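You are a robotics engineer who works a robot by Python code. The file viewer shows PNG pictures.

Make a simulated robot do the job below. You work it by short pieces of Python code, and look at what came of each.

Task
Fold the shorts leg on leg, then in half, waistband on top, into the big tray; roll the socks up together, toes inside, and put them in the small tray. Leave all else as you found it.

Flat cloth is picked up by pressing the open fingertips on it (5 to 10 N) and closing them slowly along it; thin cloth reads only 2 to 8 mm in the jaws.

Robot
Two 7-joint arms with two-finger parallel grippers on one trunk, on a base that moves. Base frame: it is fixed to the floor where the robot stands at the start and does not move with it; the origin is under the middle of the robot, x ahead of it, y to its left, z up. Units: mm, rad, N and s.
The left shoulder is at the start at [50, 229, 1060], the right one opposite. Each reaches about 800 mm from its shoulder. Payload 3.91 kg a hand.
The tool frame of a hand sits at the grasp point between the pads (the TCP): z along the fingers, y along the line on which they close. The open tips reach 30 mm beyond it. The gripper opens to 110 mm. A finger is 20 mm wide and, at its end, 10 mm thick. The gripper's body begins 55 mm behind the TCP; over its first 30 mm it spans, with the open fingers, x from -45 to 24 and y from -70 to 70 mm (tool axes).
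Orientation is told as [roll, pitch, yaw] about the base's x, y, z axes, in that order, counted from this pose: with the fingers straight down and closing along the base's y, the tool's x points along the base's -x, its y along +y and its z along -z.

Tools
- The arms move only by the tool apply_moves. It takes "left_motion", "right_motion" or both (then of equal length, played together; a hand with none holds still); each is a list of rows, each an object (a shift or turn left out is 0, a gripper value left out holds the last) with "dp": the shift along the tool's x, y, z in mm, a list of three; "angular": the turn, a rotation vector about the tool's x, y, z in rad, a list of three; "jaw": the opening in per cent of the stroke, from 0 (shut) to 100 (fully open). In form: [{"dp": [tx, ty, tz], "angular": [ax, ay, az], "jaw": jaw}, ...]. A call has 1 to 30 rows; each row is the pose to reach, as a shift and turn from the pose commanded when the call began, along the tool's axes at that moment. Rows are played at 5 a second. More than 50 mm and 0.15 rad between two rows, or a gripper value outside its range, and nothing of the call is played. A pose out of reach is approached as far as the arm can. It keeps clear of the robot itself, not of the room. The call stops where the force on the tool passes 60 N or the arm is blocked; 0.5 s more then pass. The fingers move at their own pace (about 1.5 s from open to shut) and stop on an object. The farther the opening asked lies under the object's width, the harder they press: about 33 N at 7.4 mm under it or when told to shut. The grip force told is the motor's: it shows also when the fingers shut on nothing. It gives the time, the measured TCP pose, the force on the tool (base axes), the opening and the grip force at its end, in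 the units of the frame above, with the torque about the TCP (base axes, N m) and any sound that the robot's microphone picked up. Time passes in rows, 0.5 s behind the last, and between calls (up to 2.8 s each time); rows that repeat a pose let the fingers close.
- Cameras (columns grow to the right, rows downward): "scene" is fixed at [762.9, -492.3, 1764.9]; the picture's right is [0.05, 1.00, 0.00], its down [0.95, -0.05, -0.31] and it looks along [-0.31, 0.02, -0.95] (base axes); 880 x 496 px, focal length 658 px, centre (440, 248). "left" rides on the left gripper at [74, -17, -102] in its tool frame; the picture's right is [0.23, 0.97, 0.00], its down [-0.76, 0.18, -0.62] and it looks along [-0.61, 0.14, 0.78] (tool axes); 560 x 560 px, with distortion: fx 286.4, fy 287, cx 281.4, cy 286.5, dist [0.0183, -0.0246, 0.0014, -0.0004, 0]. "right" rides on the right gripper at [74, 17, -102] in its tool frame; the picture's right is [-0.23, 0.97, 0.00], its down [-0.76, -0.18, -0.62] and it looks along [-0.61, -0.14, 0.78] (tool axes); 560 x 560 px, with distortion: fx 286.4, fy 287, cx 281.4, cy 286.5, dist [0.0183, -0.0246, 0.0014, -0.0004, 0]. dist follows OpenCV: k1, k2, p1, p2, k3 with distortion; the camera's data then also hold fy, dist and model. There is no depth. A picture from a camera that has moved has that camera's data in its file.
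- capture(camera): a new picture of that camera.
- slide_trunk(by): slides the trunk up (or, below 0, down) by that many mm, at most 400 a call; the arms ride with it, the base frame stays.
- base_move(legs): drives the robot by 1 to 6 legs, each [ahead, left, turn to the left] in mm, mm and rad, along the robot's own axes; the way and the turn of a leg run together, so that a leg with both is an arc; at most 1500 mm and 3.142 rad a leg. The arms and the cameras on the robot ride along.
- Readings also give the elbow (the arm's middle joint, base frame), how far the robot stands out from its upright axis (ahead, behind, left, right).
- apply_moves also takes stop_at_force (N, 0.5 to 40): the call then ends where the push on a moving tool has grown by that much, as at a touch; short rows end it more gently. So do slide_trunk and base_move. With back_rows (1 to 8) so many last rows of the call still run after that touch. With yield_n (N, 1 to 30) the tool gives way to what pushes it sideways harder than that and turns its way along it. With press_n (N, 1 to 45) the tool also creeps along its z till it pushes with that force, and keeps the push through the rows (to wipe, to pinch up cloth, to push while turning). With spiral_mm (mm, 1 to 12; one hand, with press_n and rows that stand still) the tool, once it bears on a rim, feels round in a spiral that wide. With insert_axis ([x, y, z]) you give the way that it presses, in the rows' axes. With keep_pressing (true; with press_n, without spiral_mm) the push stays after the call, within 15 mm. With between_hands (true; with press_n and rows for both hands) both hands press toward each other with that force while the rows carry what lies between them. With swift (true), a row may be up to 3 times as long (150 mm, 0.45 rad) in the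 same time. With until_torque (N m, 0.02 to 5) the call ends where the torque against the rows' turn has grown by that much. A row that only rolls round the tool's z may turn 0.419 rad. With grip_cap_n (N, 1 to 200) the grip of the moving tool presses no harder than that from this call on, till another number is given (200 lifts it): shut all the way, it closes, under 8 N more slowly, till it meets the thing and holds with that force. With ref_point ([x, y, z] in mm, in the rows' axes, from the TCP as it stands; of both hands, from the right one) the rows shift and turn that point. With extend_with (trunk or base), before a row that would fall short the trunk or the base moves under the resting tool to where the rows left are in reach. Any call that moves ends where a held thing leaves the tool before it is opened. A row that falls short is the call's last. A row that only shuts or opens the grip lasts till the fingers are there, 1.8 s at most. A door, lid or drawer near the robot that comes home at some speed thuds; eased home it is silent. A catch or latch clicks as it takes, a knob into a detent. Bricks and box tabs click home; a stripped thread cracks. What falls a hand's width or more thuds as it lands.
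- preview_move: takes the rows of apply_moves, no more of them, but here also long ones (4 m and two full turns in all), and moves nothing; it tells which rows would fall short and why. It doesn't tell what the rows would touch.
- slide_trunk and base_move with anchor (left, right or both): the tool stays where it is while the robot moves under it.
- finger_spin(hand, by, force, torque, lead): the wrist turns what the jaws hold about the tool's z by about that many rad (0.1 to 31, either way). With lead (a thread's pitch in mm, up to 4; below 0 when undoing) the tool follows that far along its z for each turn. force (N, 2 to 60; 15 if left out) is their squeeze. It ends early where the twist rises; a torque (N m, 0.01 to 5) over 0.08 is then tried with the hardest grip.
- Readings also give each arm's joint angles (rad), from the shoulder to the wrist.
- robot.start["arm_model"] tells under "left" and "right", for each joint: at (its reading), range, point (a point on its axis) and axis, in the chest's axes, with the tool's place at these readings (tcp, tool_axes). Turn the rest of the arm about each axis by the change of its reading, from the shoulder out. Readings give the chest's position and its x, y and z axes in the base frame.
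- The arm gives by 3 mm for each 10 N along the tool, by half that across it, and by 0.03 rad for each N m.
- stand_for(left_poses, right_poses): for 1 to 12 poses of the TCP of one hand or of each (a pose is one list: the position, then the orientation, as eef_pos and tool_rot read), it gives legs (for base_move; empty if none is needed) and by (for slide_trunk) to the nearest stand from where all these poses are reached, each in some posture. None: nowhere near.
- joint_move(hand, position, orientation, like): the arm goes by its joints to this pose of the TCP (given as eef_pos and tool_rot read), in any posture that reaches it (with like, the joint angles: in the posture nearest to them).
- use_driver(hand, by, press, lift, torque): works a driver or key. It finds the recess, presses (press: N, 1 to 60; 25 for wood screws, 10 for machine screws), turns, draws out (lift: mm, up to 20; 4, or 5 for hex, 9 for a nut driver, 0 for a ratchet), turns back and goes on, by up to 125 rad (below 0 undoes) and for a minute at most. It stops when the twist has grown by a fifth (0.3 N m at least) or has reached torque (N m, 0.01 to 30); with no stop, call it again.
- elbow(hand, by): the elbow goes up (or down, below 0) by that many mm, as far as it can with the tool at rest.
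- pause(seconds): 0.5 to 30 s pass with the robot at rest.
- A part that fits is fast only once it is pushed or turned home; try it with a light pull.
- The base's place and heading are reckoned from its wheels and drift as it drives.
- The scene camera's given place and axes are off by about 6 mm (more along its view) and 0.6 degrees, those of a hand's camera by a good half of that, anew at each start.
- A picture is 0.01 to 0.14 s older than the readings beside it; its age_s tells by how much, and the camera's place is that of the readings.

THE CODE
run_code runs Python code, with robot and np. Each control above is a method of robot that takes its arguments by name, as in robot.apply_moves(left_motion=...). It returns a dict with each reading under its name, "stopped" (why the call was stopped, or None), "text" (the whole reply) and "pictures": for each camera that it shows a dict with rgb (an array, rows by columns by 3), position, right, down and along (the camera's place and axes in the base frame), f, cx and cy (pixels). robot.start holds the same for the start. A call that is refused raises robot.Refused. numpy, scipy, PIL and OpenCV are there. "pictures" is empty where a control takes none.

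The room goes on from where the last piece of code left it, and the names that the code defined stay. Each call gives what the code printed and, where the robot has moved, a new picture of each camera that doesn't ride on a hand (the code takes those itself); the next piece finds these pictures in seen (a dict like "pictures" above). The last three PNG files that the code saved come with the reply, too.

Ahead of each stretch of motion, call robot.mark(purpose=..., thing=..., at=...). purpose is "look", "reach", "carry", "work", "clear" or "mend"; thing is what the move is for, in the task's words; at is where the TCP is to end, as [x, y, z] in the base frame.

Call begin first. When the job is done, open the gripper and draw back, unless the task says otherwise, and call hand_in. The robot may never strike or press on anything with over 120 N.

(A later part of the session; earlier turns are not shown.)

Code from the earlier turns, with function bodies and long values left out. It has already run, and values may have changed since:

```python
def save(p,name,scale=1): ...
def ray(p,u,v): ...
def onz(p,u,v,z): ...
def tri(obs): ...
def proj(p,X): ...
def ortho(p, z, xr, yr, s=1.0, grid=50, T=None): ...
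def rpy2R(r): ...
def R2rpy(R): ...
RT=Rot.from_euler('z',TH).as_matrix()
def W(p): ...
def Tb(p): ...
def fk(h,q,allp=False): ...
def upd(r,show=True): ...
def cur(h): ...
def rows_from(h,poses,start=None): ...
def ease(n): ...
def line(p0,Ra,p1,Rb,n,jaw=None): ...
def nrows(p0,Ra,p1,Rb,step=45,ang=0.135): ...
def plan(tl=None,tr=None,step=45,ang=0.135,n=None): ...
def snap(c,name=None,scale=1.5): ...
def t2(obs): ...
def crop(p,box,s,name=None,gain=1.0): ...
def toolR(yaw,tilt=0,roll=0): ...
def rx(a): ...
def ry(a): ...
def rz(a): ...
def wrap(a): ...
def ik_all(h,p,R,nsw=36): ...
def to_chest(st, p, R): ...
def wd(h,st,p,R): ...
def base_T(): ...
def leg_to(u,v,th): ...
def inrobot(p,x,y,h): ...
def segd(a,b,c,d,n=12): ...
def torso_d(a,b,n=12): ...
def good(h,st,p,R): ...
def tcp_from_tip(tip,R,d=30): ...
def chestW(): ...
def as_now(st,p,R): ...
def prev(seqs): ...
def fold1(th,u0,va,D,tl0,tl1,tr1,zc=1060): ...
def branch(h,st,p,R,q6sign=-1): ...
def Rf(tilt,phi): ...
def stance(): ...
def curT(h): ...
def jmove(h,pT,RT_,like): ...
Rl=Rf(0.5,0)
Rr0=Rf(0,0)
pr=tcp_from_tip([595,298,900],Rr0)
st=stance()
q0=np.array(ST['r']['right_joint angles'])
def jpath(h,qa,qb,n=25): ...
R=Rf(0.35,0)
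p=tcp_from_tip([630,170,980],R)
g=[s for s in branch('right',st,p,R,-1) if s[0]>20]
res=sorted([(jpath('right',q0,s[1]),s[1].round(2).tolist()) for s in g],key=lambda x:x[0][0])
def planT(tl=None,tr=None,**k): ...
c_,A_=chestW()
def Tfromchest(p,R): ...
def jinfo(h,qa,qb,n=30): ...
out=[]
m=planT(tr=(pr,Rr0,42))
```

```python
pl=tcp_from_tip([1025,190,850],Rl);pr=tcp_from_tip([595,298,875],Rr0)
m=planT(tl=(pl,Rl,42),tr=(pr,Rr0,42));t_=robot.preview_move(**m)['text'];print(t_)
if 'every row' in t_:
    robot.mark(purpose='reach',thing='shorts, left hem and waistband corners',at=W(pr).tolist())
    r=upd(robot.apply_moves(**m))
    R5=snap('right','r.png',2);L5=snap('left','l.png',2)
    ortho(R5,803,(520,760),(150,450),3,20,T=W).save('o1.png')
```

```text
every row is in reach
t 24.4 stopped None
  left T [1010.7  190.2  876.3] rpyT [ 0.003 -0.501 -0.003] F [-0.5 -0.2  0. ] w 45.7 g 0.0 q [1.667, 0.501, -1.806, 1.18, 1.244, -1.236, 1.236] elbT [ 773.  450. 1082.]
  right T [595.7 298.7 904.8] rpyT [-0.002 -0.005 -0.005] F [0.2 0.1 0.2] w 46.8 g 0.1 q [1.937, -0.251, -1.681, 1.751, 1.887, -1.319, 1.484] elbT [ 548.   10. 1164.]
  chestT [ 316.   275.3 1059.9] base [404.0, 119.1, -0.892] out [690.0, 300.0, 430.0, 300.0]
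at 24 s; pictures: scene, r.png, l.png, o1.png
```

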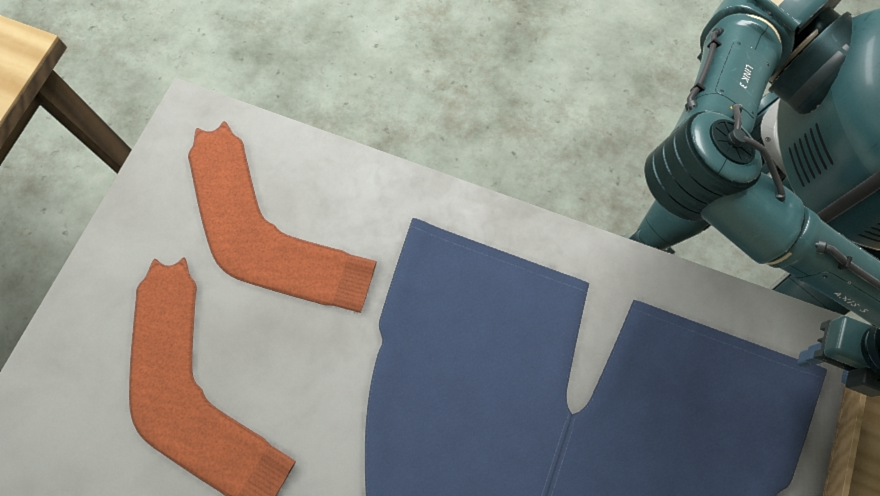

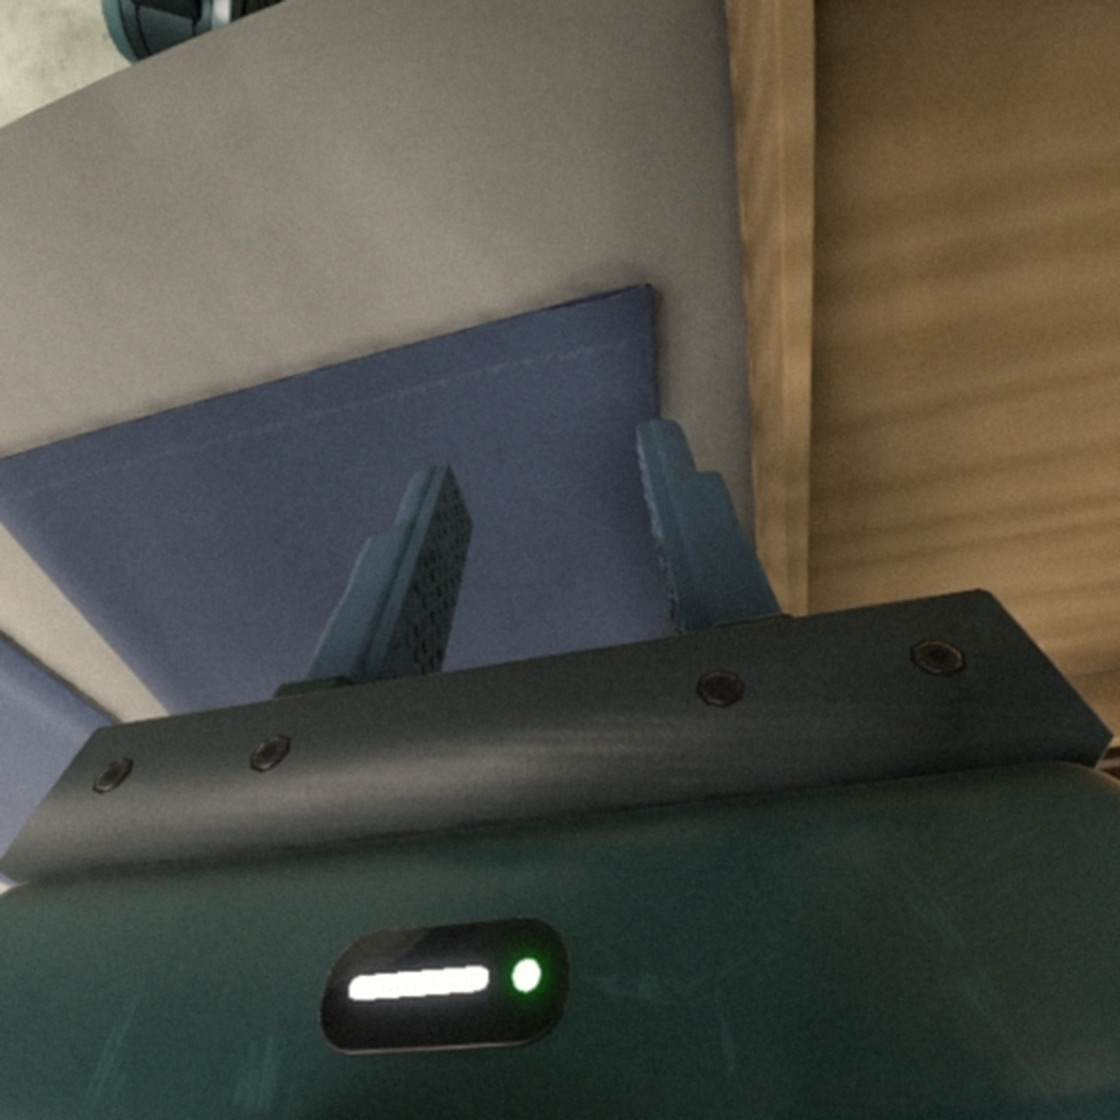

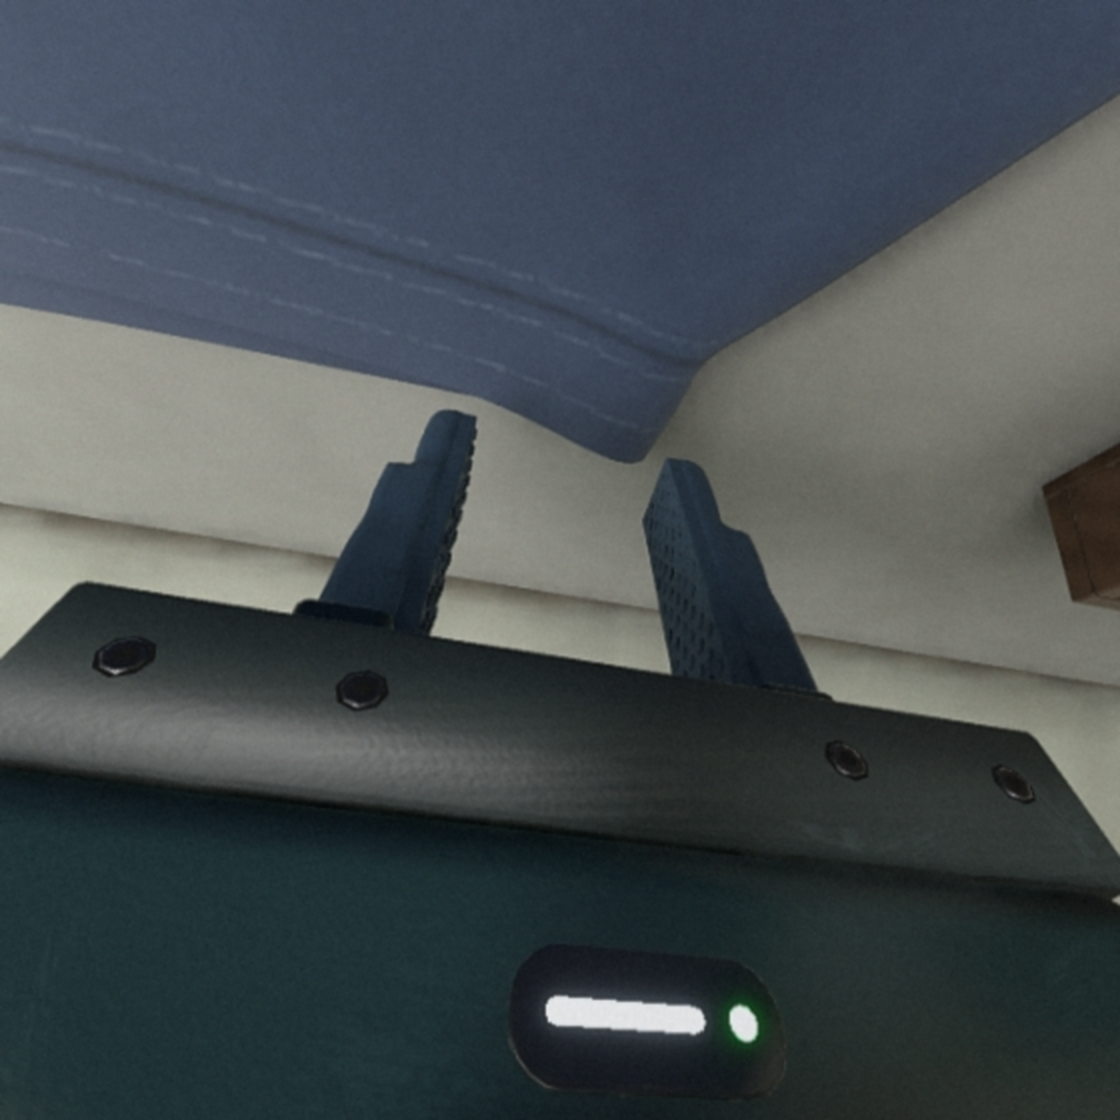

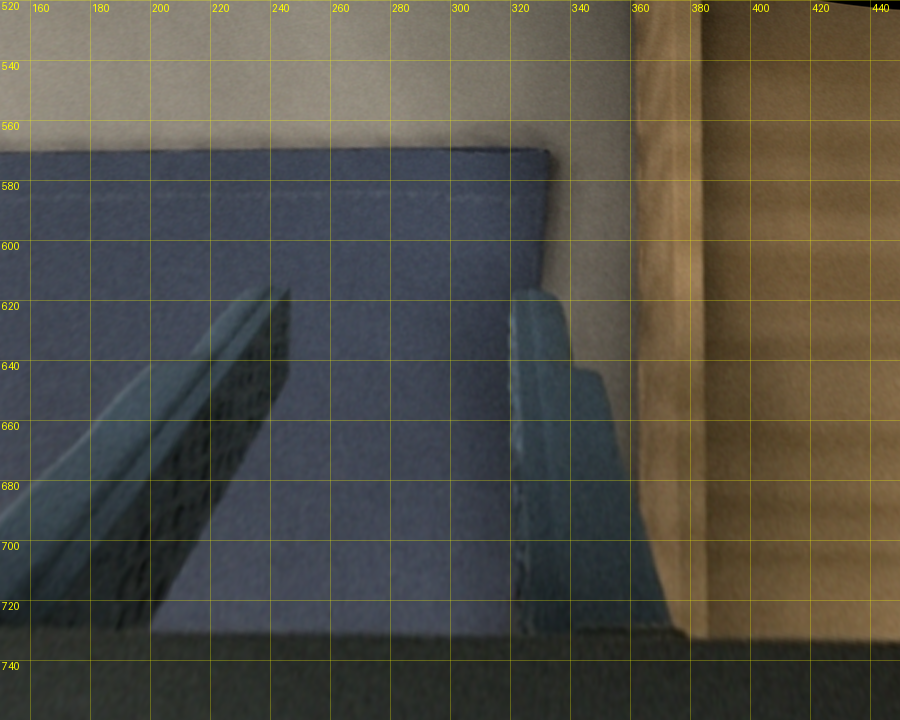

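```python
pl=tcp_from_tip([1030,190,819],Rl);pr=tcp_from_tip([592,298,812],Rr0)
m=planT(tl=(pl,Rl),tr=(pr,Rr0),step=25);t_=robot.preview_move(**m)['text'];print(t_)
if 'every row' in t_:
    r=upd(robot.apply_moves(**m))
    hold=[{'dp':[0,0,0]}]*7
    r=upd(robot.apply_moves(left_motion=hold,right_motion=hold,press_n=7,keep_pressing=True));print(r['text'][-400:])
    R6=snap('right','r.png',1.5);L6=snap('left','l.png',1.5)
```

```text
every row is in reach
t 25.7 stopped None
  left T [1015.6  189.6  845.1] rpyT [-0.01  -0.496  0.011] F [-0.4  0.  -0.1] w 45.7 g 0.1 q [1.606, 0.489, -1.806, 1.14, 1.218, -1.183, 1.248] elbT [ 773.  445. 1065.]
  right T [592.7 298.3 842. ] rpyT [ 0.    -0.001  0.005] F [0.2 0.2 0.1] w 46.8 g 0.1 q [1.836, -0.288, -1.812, 1.766, 1.77, -1.216, 1.517] elbT [ 558.   16. 1132.]
  chestT [ 316.   275.2 1059.9] base [404.0, 119.1, -0.892] out [700.0, 300.0, 430.0, 300.0]
t 27.2 stopped None
  left T [1020.2  189.3  837.5] rpyT [-0.01  -0.497  0.011] F [-2.8  0.7  6.2] w 45.7 g 0.2 q [1.585, 0.473, -1.803, 1.1, 1.213, -1.164, 1.23] elbT [ 774.  441. 1060.]
  right T [592.1 298.4 832.1] rpyT [-0.    -0.005  0.006] F [ 0.9 -0.7  7.8] w 46.6 g 0.0 q [1.819, -0.297, -1.834, 1.761, 1.749, -1.203, 1.524] elbT [ 560.   18. 1126.]
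  chestT [ 315.   275.3 1060.4] base [404.0, 119.1, -0.892] out [700.0, 300.0, 420.0, 300.0]
t joints allow a turn about the tool's z of: [4.189, -1.92]
right joints allow a turn about the tool's z of: [1.571, -4.538]
trunk travel left (down, up): [-280.0, 223.0]
robot x, y, heading: [404.0, 119.1, -0.892]
stands out: [700.0, 300.0, 420.0, 300.0]
chest position: [400.6, 120.6, 1060.4]
chest axes: [[0.6285, -0.7778, 0.0011], [0.7778, 0.6285, 0.0005], [-0.0011, 0.0006, 1.0]]
stops so far: 1
at 27 s; pictures: scene, r.png, l.png
```

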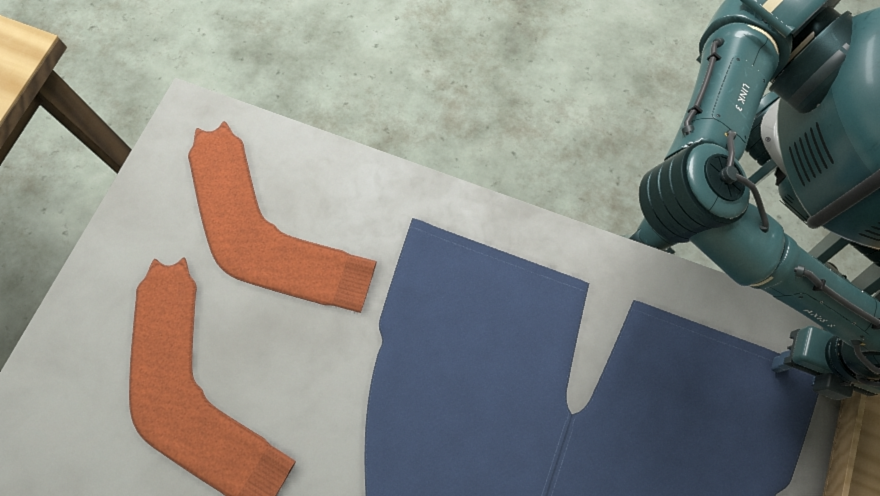

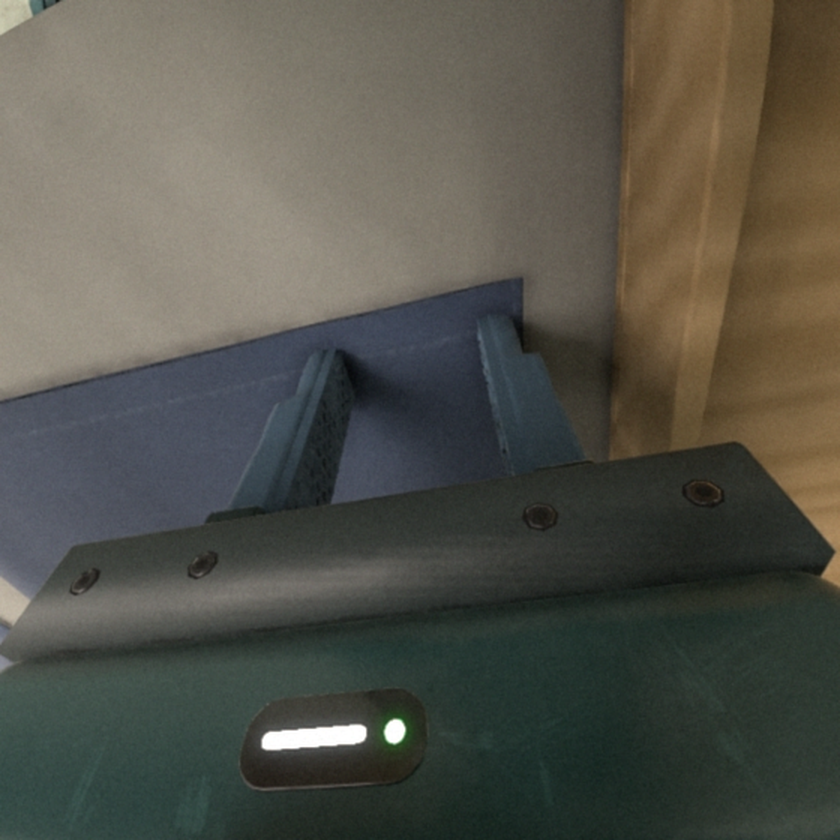

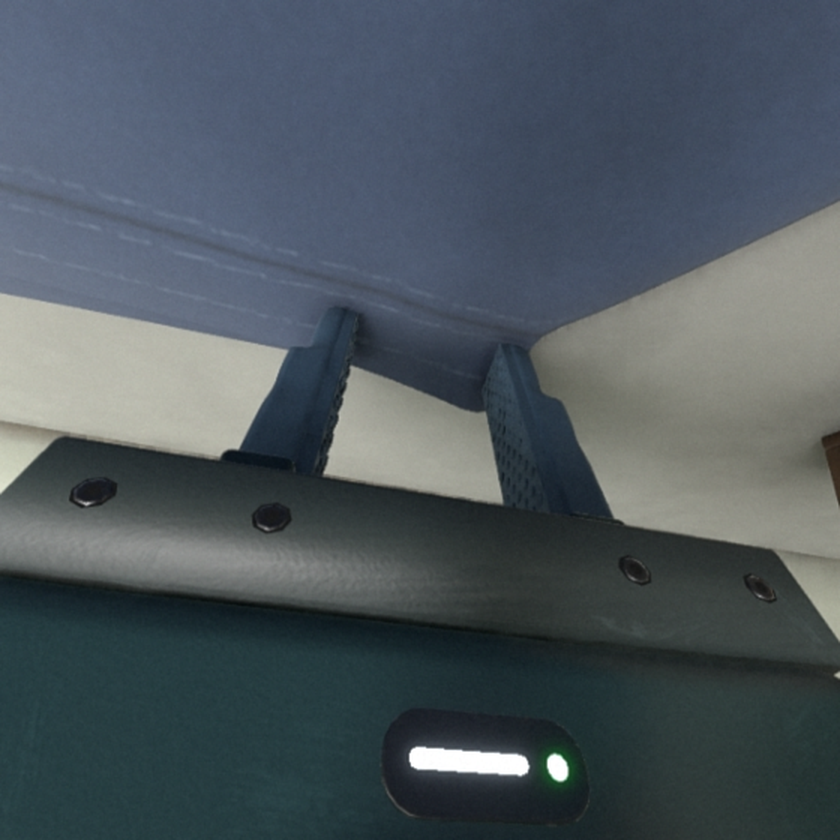

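```python
def pinch_rows(j0,shift,n=9,extra=3):
    rows=[{'dp':[0,shift*(i+1)/n,0],'jaw':float(j0*(1-(i+1)/n))} for i in range(n)]
    return rows+[{'dp':[0,shift,0],'jaw':0.0}]*extra
robot.mark(purpose='work',thing='shorts: pinch the left side',at=W([592,278,832]).tolist())
r=upd(robot.apply_moves(left_motion=pinch_rows(42,-20),right_motion=pinch_rows(42,-20),press_n=7))
R7=snap('right','r.png',1.5);L7=snap('left','l.png',1.5)
```

```text
t 29.8 stopped None
  left T [1021.1  170.1  837.7] rpyT [-0.005 -0.504  0.003] F [-1.2  2.7  7.4] w 7.8 g 30.6 q [1.574, 0.408, -1.792, 1.026, 1.211, -1.169, 1.216] elbT [ 771.  420. 1056.]
  right T [593.1 279.5 834.6] rpyT [ 0.012 -0.002  0.002] F [1.2 2.3 7.8] w 8.3 g 21.3 q [1.819, -0.227, -1.838, 1.812, 1.742, -1.194, 1.506] elbT [ 557.   -3. 1128.]
  chestT [ 315.1  275.6 1060.2] base [404.0, 119.1, -0.892] out [700.0, 300.0, 400.0, 300.0]
at 30 s; pictures: scene, r.png, l.png
```

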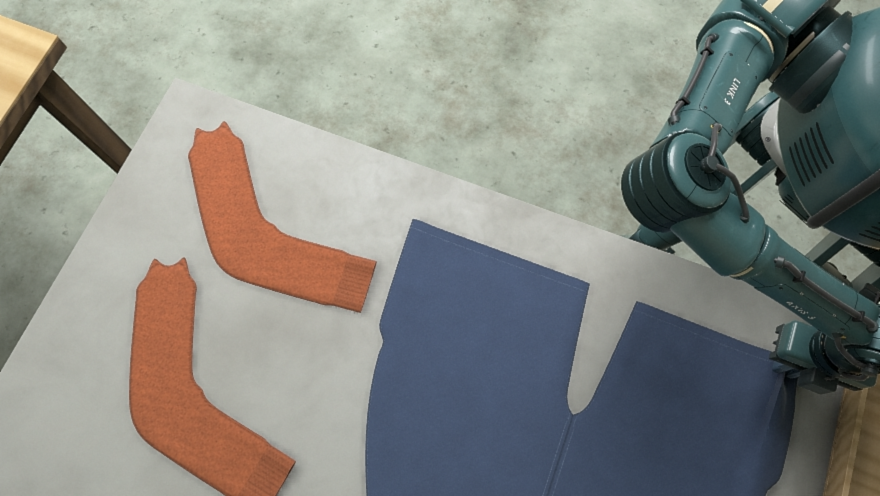

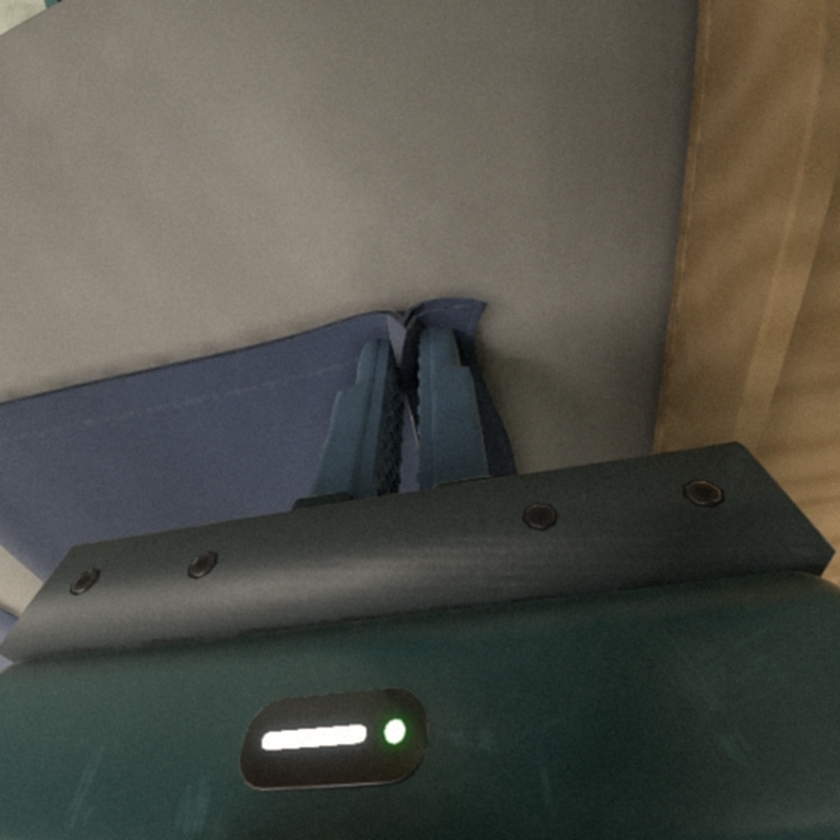

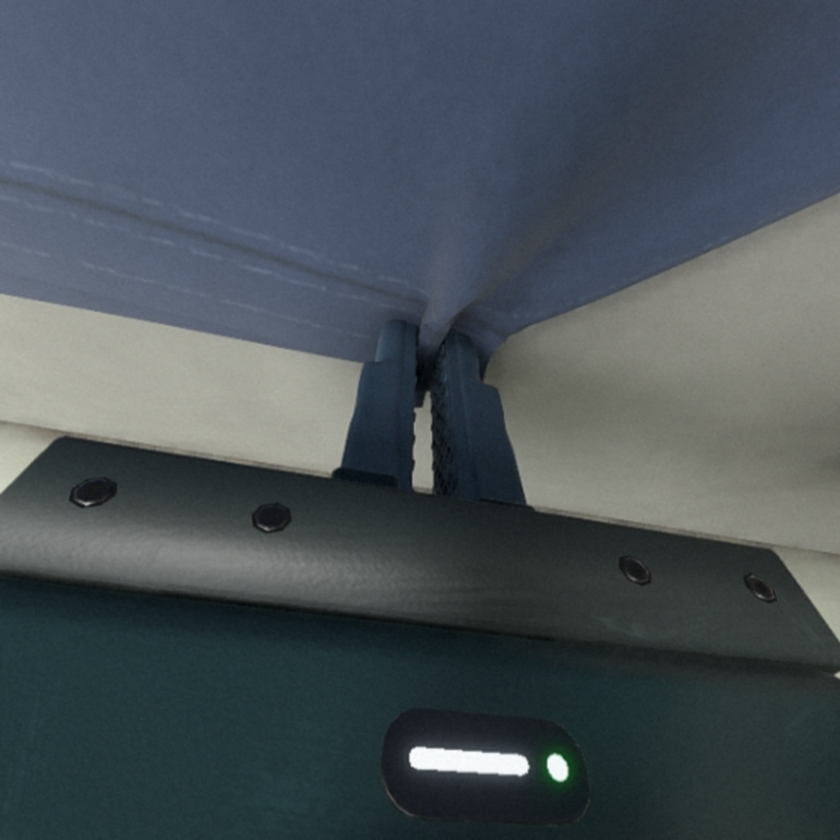

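```python
def tipT(h):
    p,R=curT(h);return p+30*R[:,2],R
def mk(paths):
    # paths {hand:[(tipT,RT,jaw)]}
    return {h+'_motion':rows_from(h,[(W(tcp_from_tip(t,R)),RT@R,j) for t,R,j in ps]) for h,ps in paths.items()}
def go(paths,check=True,**k):
    m=mk(paths)
    if check:
        t_=robot.preview_move(**m)['text']
        if 'every row' not in t_: print('NOT MOVED:',t_);return None
    return upd(robot.apply_moves(**m,**k))
tl,Rl_=tipT('left');tr,Rr_=tipT('right');print(tl,tr)
VC=22.;n=12
def arc(t0,v1,h1,u1,s,sign=1):
    r0=abs(t0[1]-VC);a1=np.arctan2(h1,abs(v1-VC));r1=np.hypot(h1,v1-VC)
    a=a1*s;rr=r0+(r1-r0)*min(1,s*2)
    return np.array([t0[0]+(u1-t0[0])*s*s,VC+sign*rr*np.cos(a),t0[2]+rr*np.sin(a)])
PL=[(arc(tl,VC+122,66,1035,s),Rf(0.5+0.05*s,0.0),None) for s in ease(n)]
PR=[(arc(tr,VC+122,218,612,s),Rf(0,0.0),None) for s in ease(n)]
print([round(np.linalg.norm(a[0]-b[0])) for a,b in zip(PL,PR)],np.linalg.norm(tl-tr))
robot.mark(purpose='work',thing='shorts: fold leg on leg',at=W([593,-232,845]).tolist())
r=go({'left':PL,'right':PR})
R8=snap('right','r.png',1.5);L8=snap('left','l.png',1.5)
```

```text
[1035.61321474  170.00669493  811.43059305] [593.18183253 279.83694572 804.60221997]
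[456, 456, 455, 455, 454, 453, 452, 451, 450, 449, 448, 447] 455.9109985877594
t 32.7 stopped None
  left T [1020.6  143.9  898.5] rpyT [-0.001 -0.543  0.002] F [-1.5 -0.3 -0.1] w 7.1 g 28.1 q [1.656, 0.346, -1.749, 0.99, 1.218, -1.262, 1.197] elbT [ 768.  401. 1082.]
  right T [ 612.6  144.6 1051.4] rpyT [-0.012  0.     0.002] F [ 1.3  0.4 -1.2] w 4.6 g 33.0 q [2.079, 0.232, -1.489, 1.801, 2.094, -1.653, 1.141] elbT [ 473. -118. 1210.]
  chestT [ 316.   275.3 1060. ] base [404.0, 119.1, -0.892] out [720.0, 300.0, 380.0, 330.0]
at 33 s; pictures: scene, r.png, l.png
```

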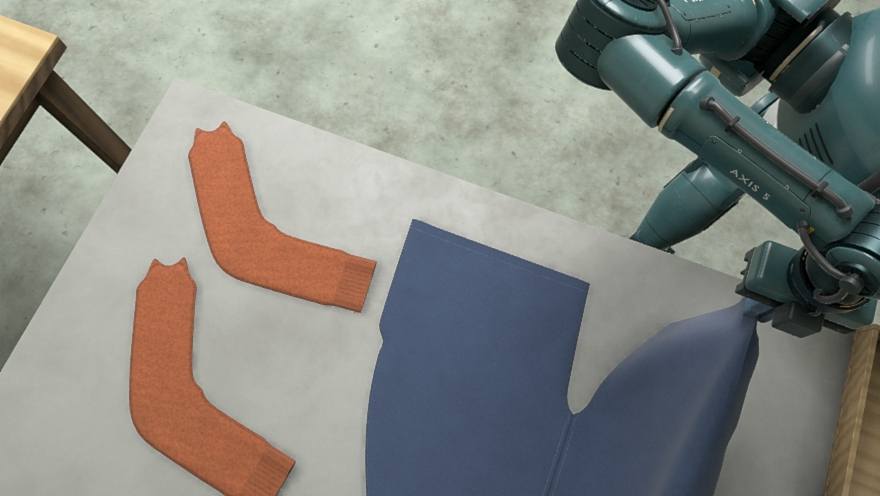

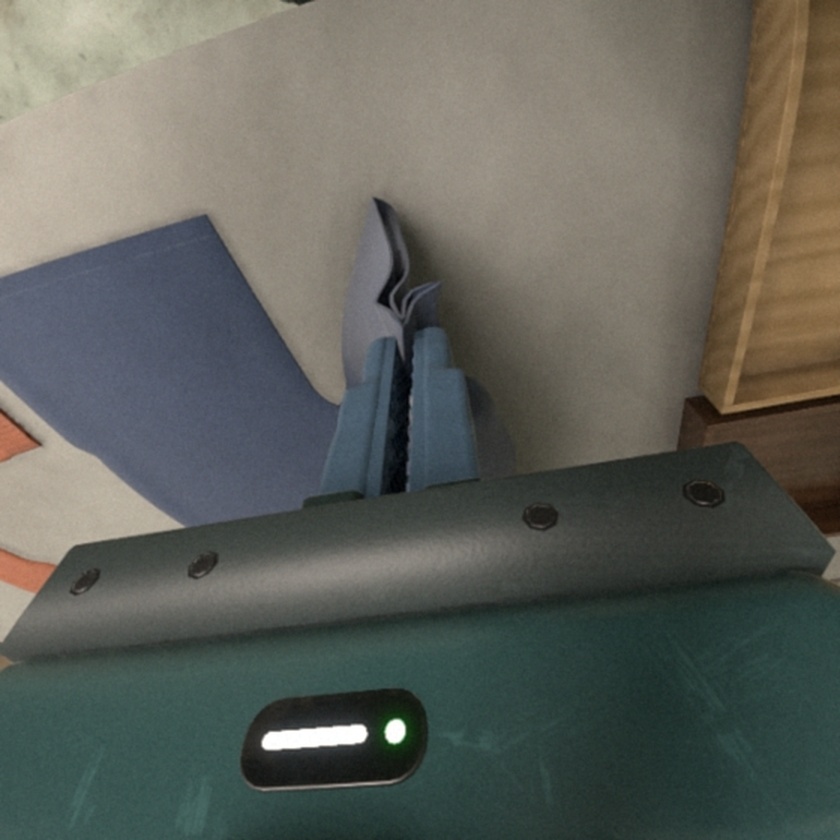

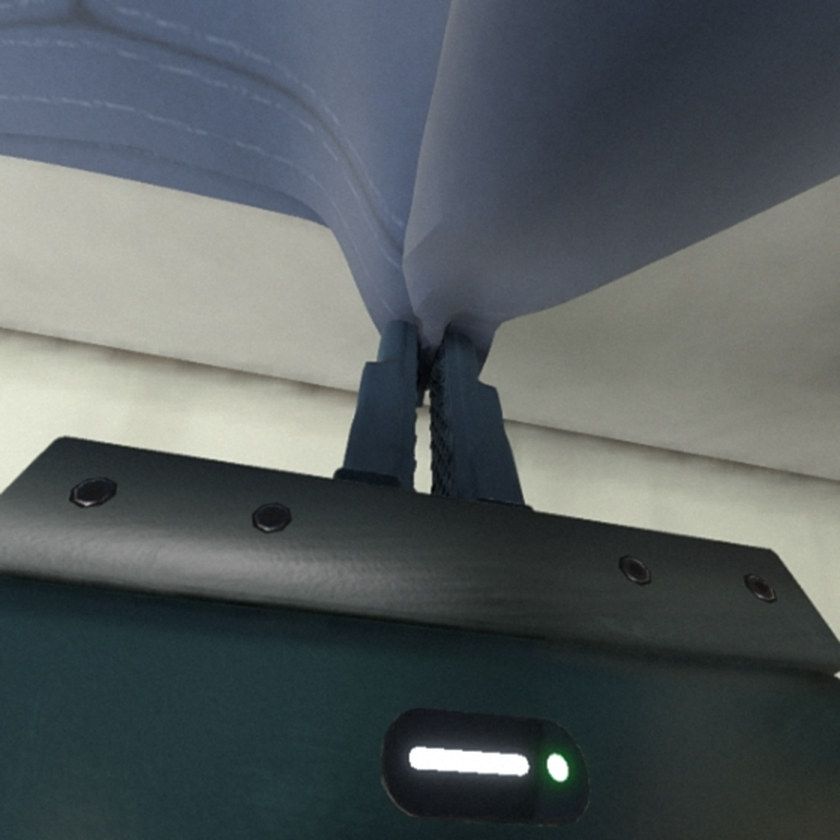

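```python
u0,v0,t0=base_T()
lg=leg_to(u0-5,v0-243,t0);print(lg)
r=upd(robot.base_move(legs=[lg]));print(base_T())
S9=snap('scene');R9=snap('right','r.png',1.5);L9=snap('left','l.png',1.5)
```

```text
[104.74984062636331, -219.32047530668785, 0.0]
t 36.1 stopped None
  left T [1016.   -97.2  898.3] rpyT [-0.002 -0.543  0.007] F [-1.2  0.1 -0.1] w 7.1 g 27.6 q [1.656, 0.344, -1.749, 0.99, 1.218, -1.262, 1.199] elbT [ 762.  159. 1082.]
  right T [ 607.9  -97.4 1050.7] rpyT [-0.012  0.     0.005] F [ 1.   0.3 -0.7] w 4.6 g 32.9 q [2.077, 0.23, -1.489, 1.801, 2.093, -1.651, 1.141] elbT [ 470. -361. 1210.]
  chestT [ 310.9   31.9 1060.1] base [298.2, -98.8, -0.885] out [720.0, 300.0, 380.0, 330.0]
(np.float64(312.38091651808617), np.float64(33.20908001315979), np.float64(-0.45914963519210683))
at 37 s; pictures: scene, r.png, l.png
```

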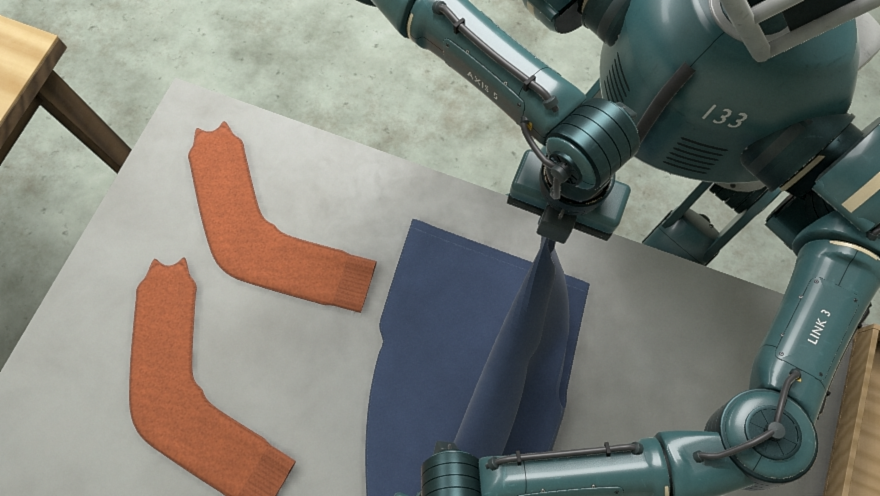

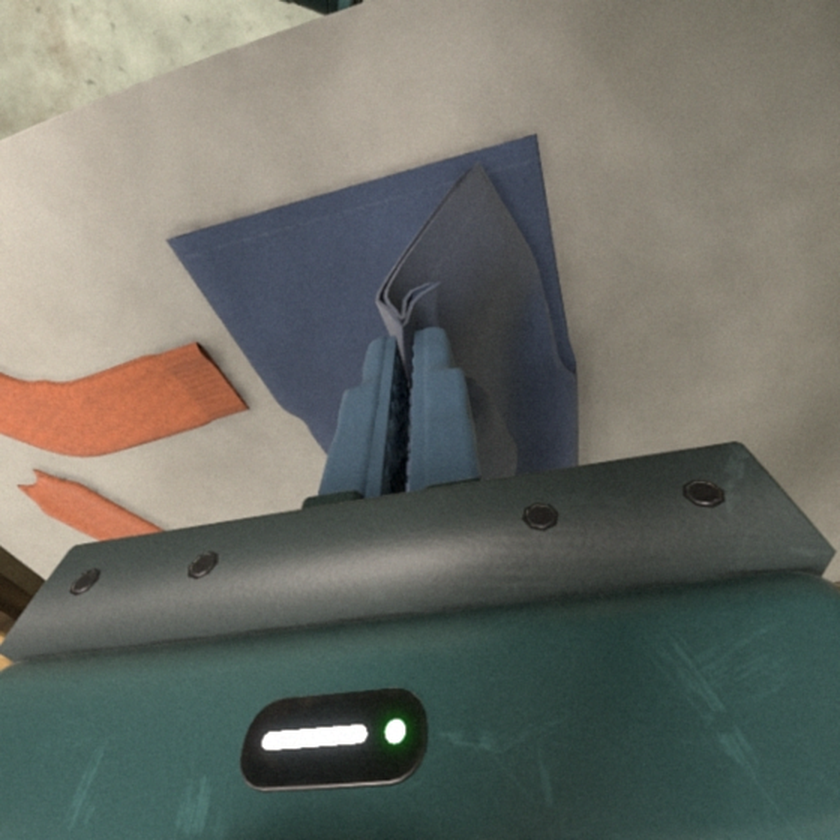

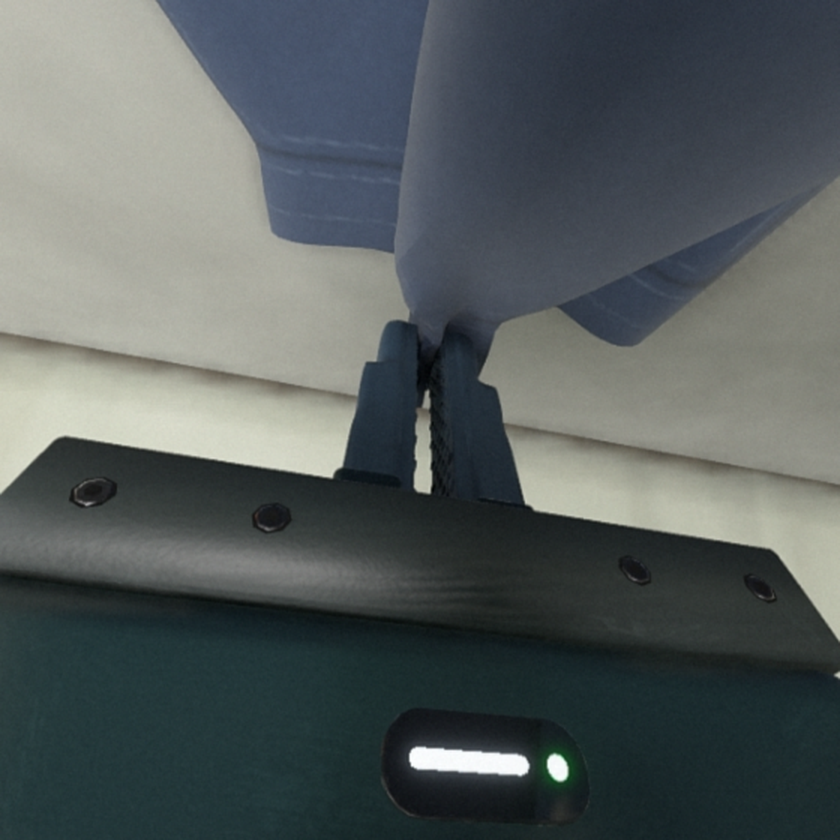

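```python
for n_,(u,v) in dict(outer=(167,240),inner=(537,134),crotch=(576,373)).items(): print(n_,Tb(onz(R9,u/1.5,v/1.5,802)).round(1))
print('top inner corner',t2([(R9,480/1.5,162/1.5)]+[(S9,566,290)]))
for n_,(u,v) in dict(wcorner=(273,236),wseam=(257,146),fold=(630,346)).items(): print(n_,Tb(onz(L9,u/1.5,v/1.5,804)).round(1))
print(tipT('left')[0],tipT('right')[0])
ortho(R9,803,(500,850),(-380,120),2.5,20,T=W).save('o1.png')
ortho(L9,804,(900,1130),(-260,140),3,20,T=W).save('o2.png')
```

```text
outer [ 580.1 -298.7  802. ]
inner [575. -15. 802.]
crotch [770.7   9.2 802. ]
top inner corner (array([586.7, -48.7, 773.7]), [3.8, 3.8])
wcorner [1065.1 -168.   804. ]
wseam [1021.6 -168.5  804. ]
fold [1084.    24.6  804. ]
[1031.48603062  -97.13464837  872.61517889] [ 607.9186518   -97.72854336 1020.70215997]
at 37 s; pictures: o1.png, o2.png
```

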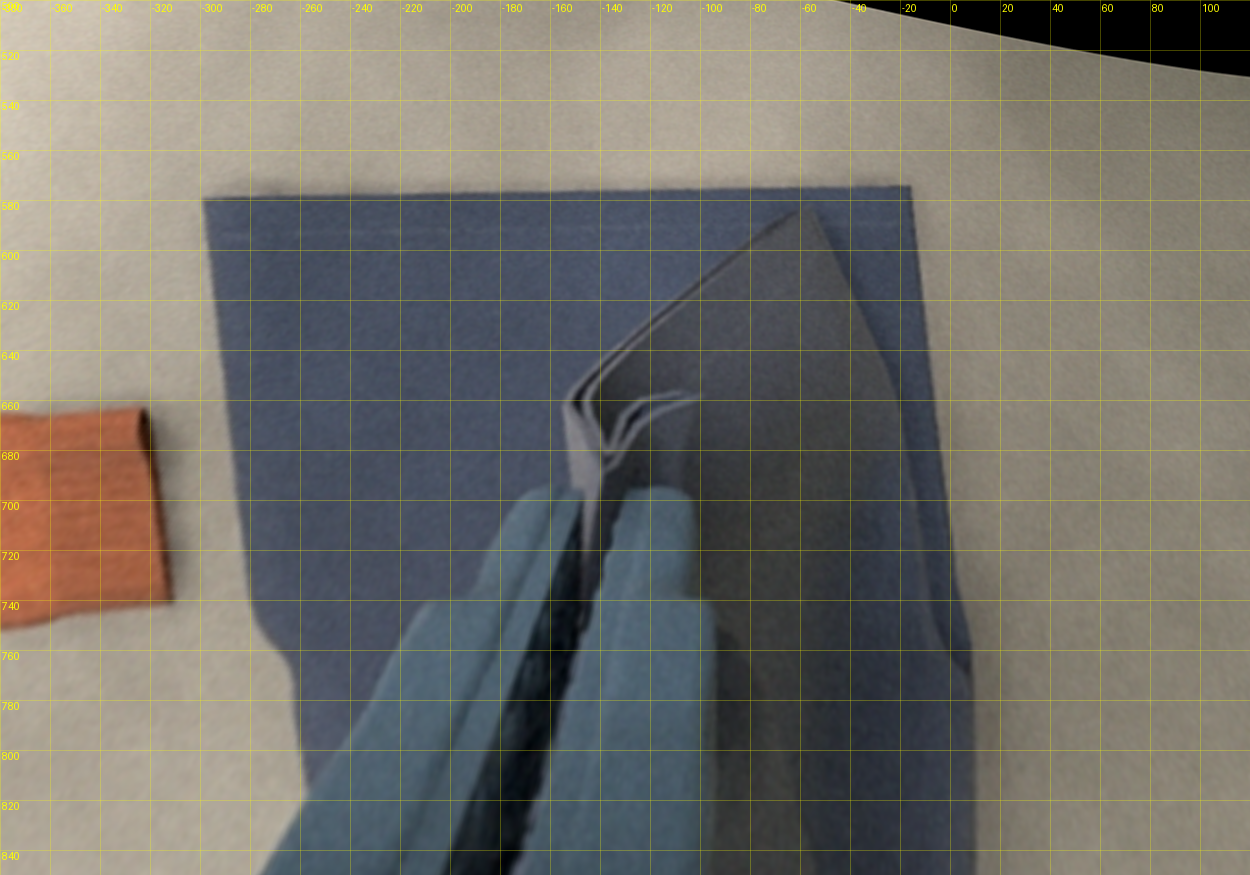

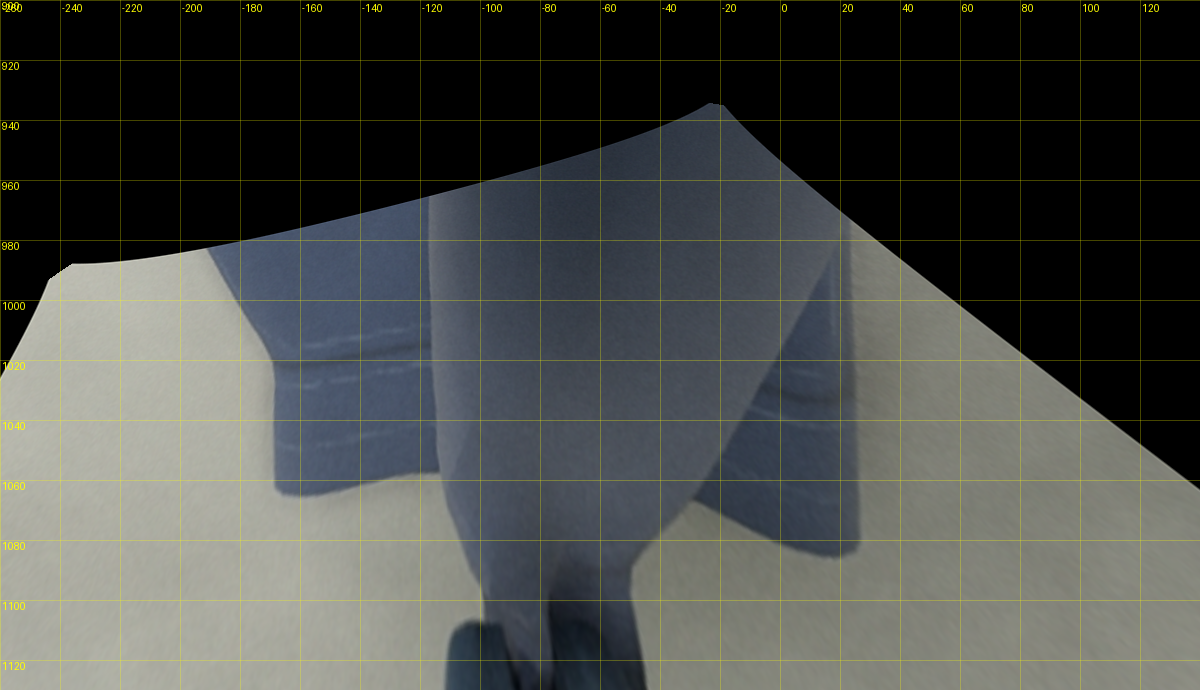

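```python
from scipy.interpolate import CubicSpline, PchipInterpolator
def spl(pts,ts,n):
    f=PchipInterpolator(ts,np.array(pts,float));return f(np.linspace(ts[0],ts[-1],n+1)[1:])
tl,_=tipT('left');tr,_=tipT('right');n=20
A=spl([[*tr,0],[606,-42,1030,0],[603,-40,1000,0],[602,-85,968,0.05],[602,-160,922,0.2],[602,-218,872,0.35],[602,-237,842,0.45]],[0,4,6,9,13,17,20],n)
B=spl([[*tl,0.543,0],[1032,-92,875,0.56,0.0],[1033,-95,868,0.62,0.1],[1035,-108,840,0.75,0.4]],[0,6,12,20],n)
PR=[(a[:3],Rf(0,a[3]),None) for a in A];PL=[(b[:3],Rf(b[3],b[4]),None) for b in B]
print([round(np.linalg.norm(a[0]-b[0])) for a,b in zip(PL,PR)])
r=go({'left':PL,'right':PR})
S10=snap('scene');R10=snap('right','r.png',1.5);L10=snap('left','l.png',1.5)
```

```text
[451, 453, 455, 456, 454, 450, 447, 443, 441, 439, 438, 439, 440, 441, 443, 446, 448, 450, 451, 452]
t 41.6 stopped None
  left T [1014.4 -117.2  860.5] rpyT [ 0.524 -0.677 -0.345] F [-2.1 -0.4 -0.1] w 7.1 g 27.6 q [1.58, 0.084, -1.932, 0.77, 0.99, -1.365, 1.159] elbT [ 739.   83. 1056.]
  right T [ 602.1 -251.1  869.4] rpyT [ 0.445 -0.002  0.004] F [ 1.   1.  -0.3] w 4.4 g 32.7 q [1.56, 0.866, -1.621, 1.951, 1.918, -1.267, 0.553] elbT [ 348. -492. 1057.]
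  chestT [ 310.9   31.6 1060.3] base [298.1, -99.1, -0.885] out [720.0, 300.0, 310.0, 510.0]
at 42 s; pictures: scene, r.png, l.png
```

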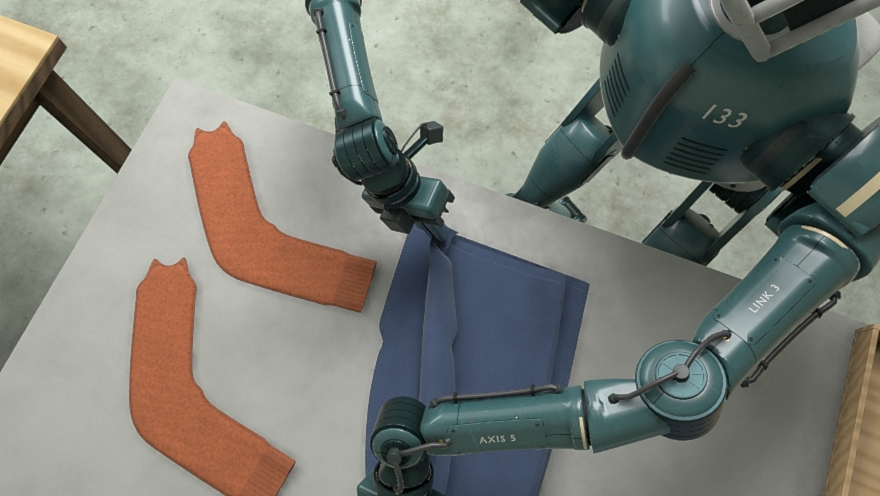

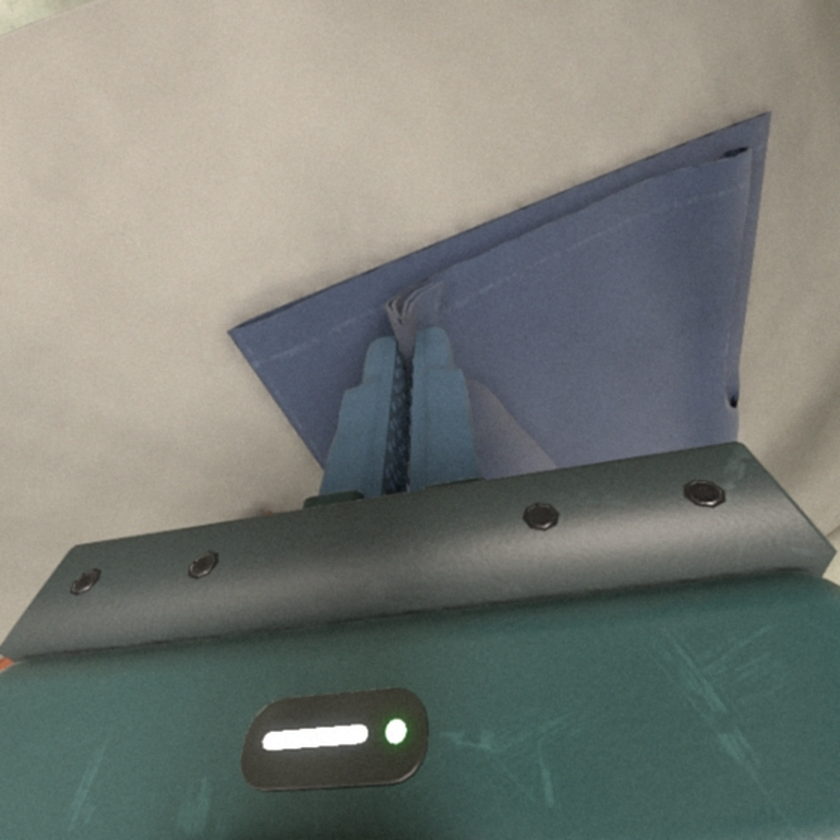

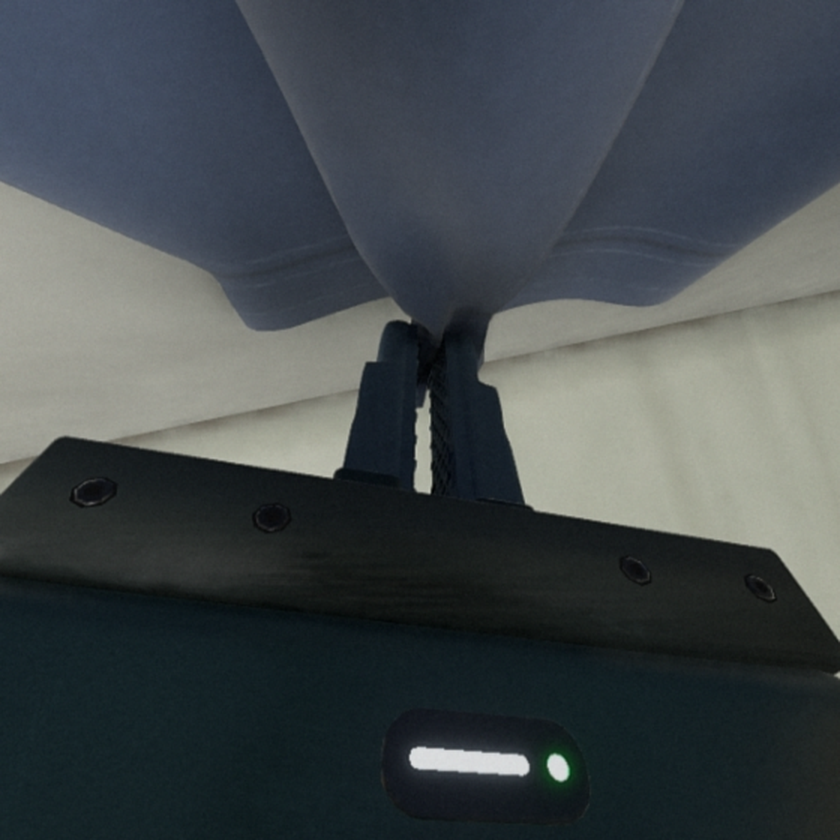

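```python
ortho(S10,803,(520,950),(-400,100),2.5,20,T=W).save('o1.png')
ortho(R10,804,(500,850),(-380,120),2.5,20,T=W).save('o2.png')
crop(S10,(340,180,620,496),4,'a.png',1.5)
```

```text
at 42 s; pictures: o1.png, o2.png, a.png
```

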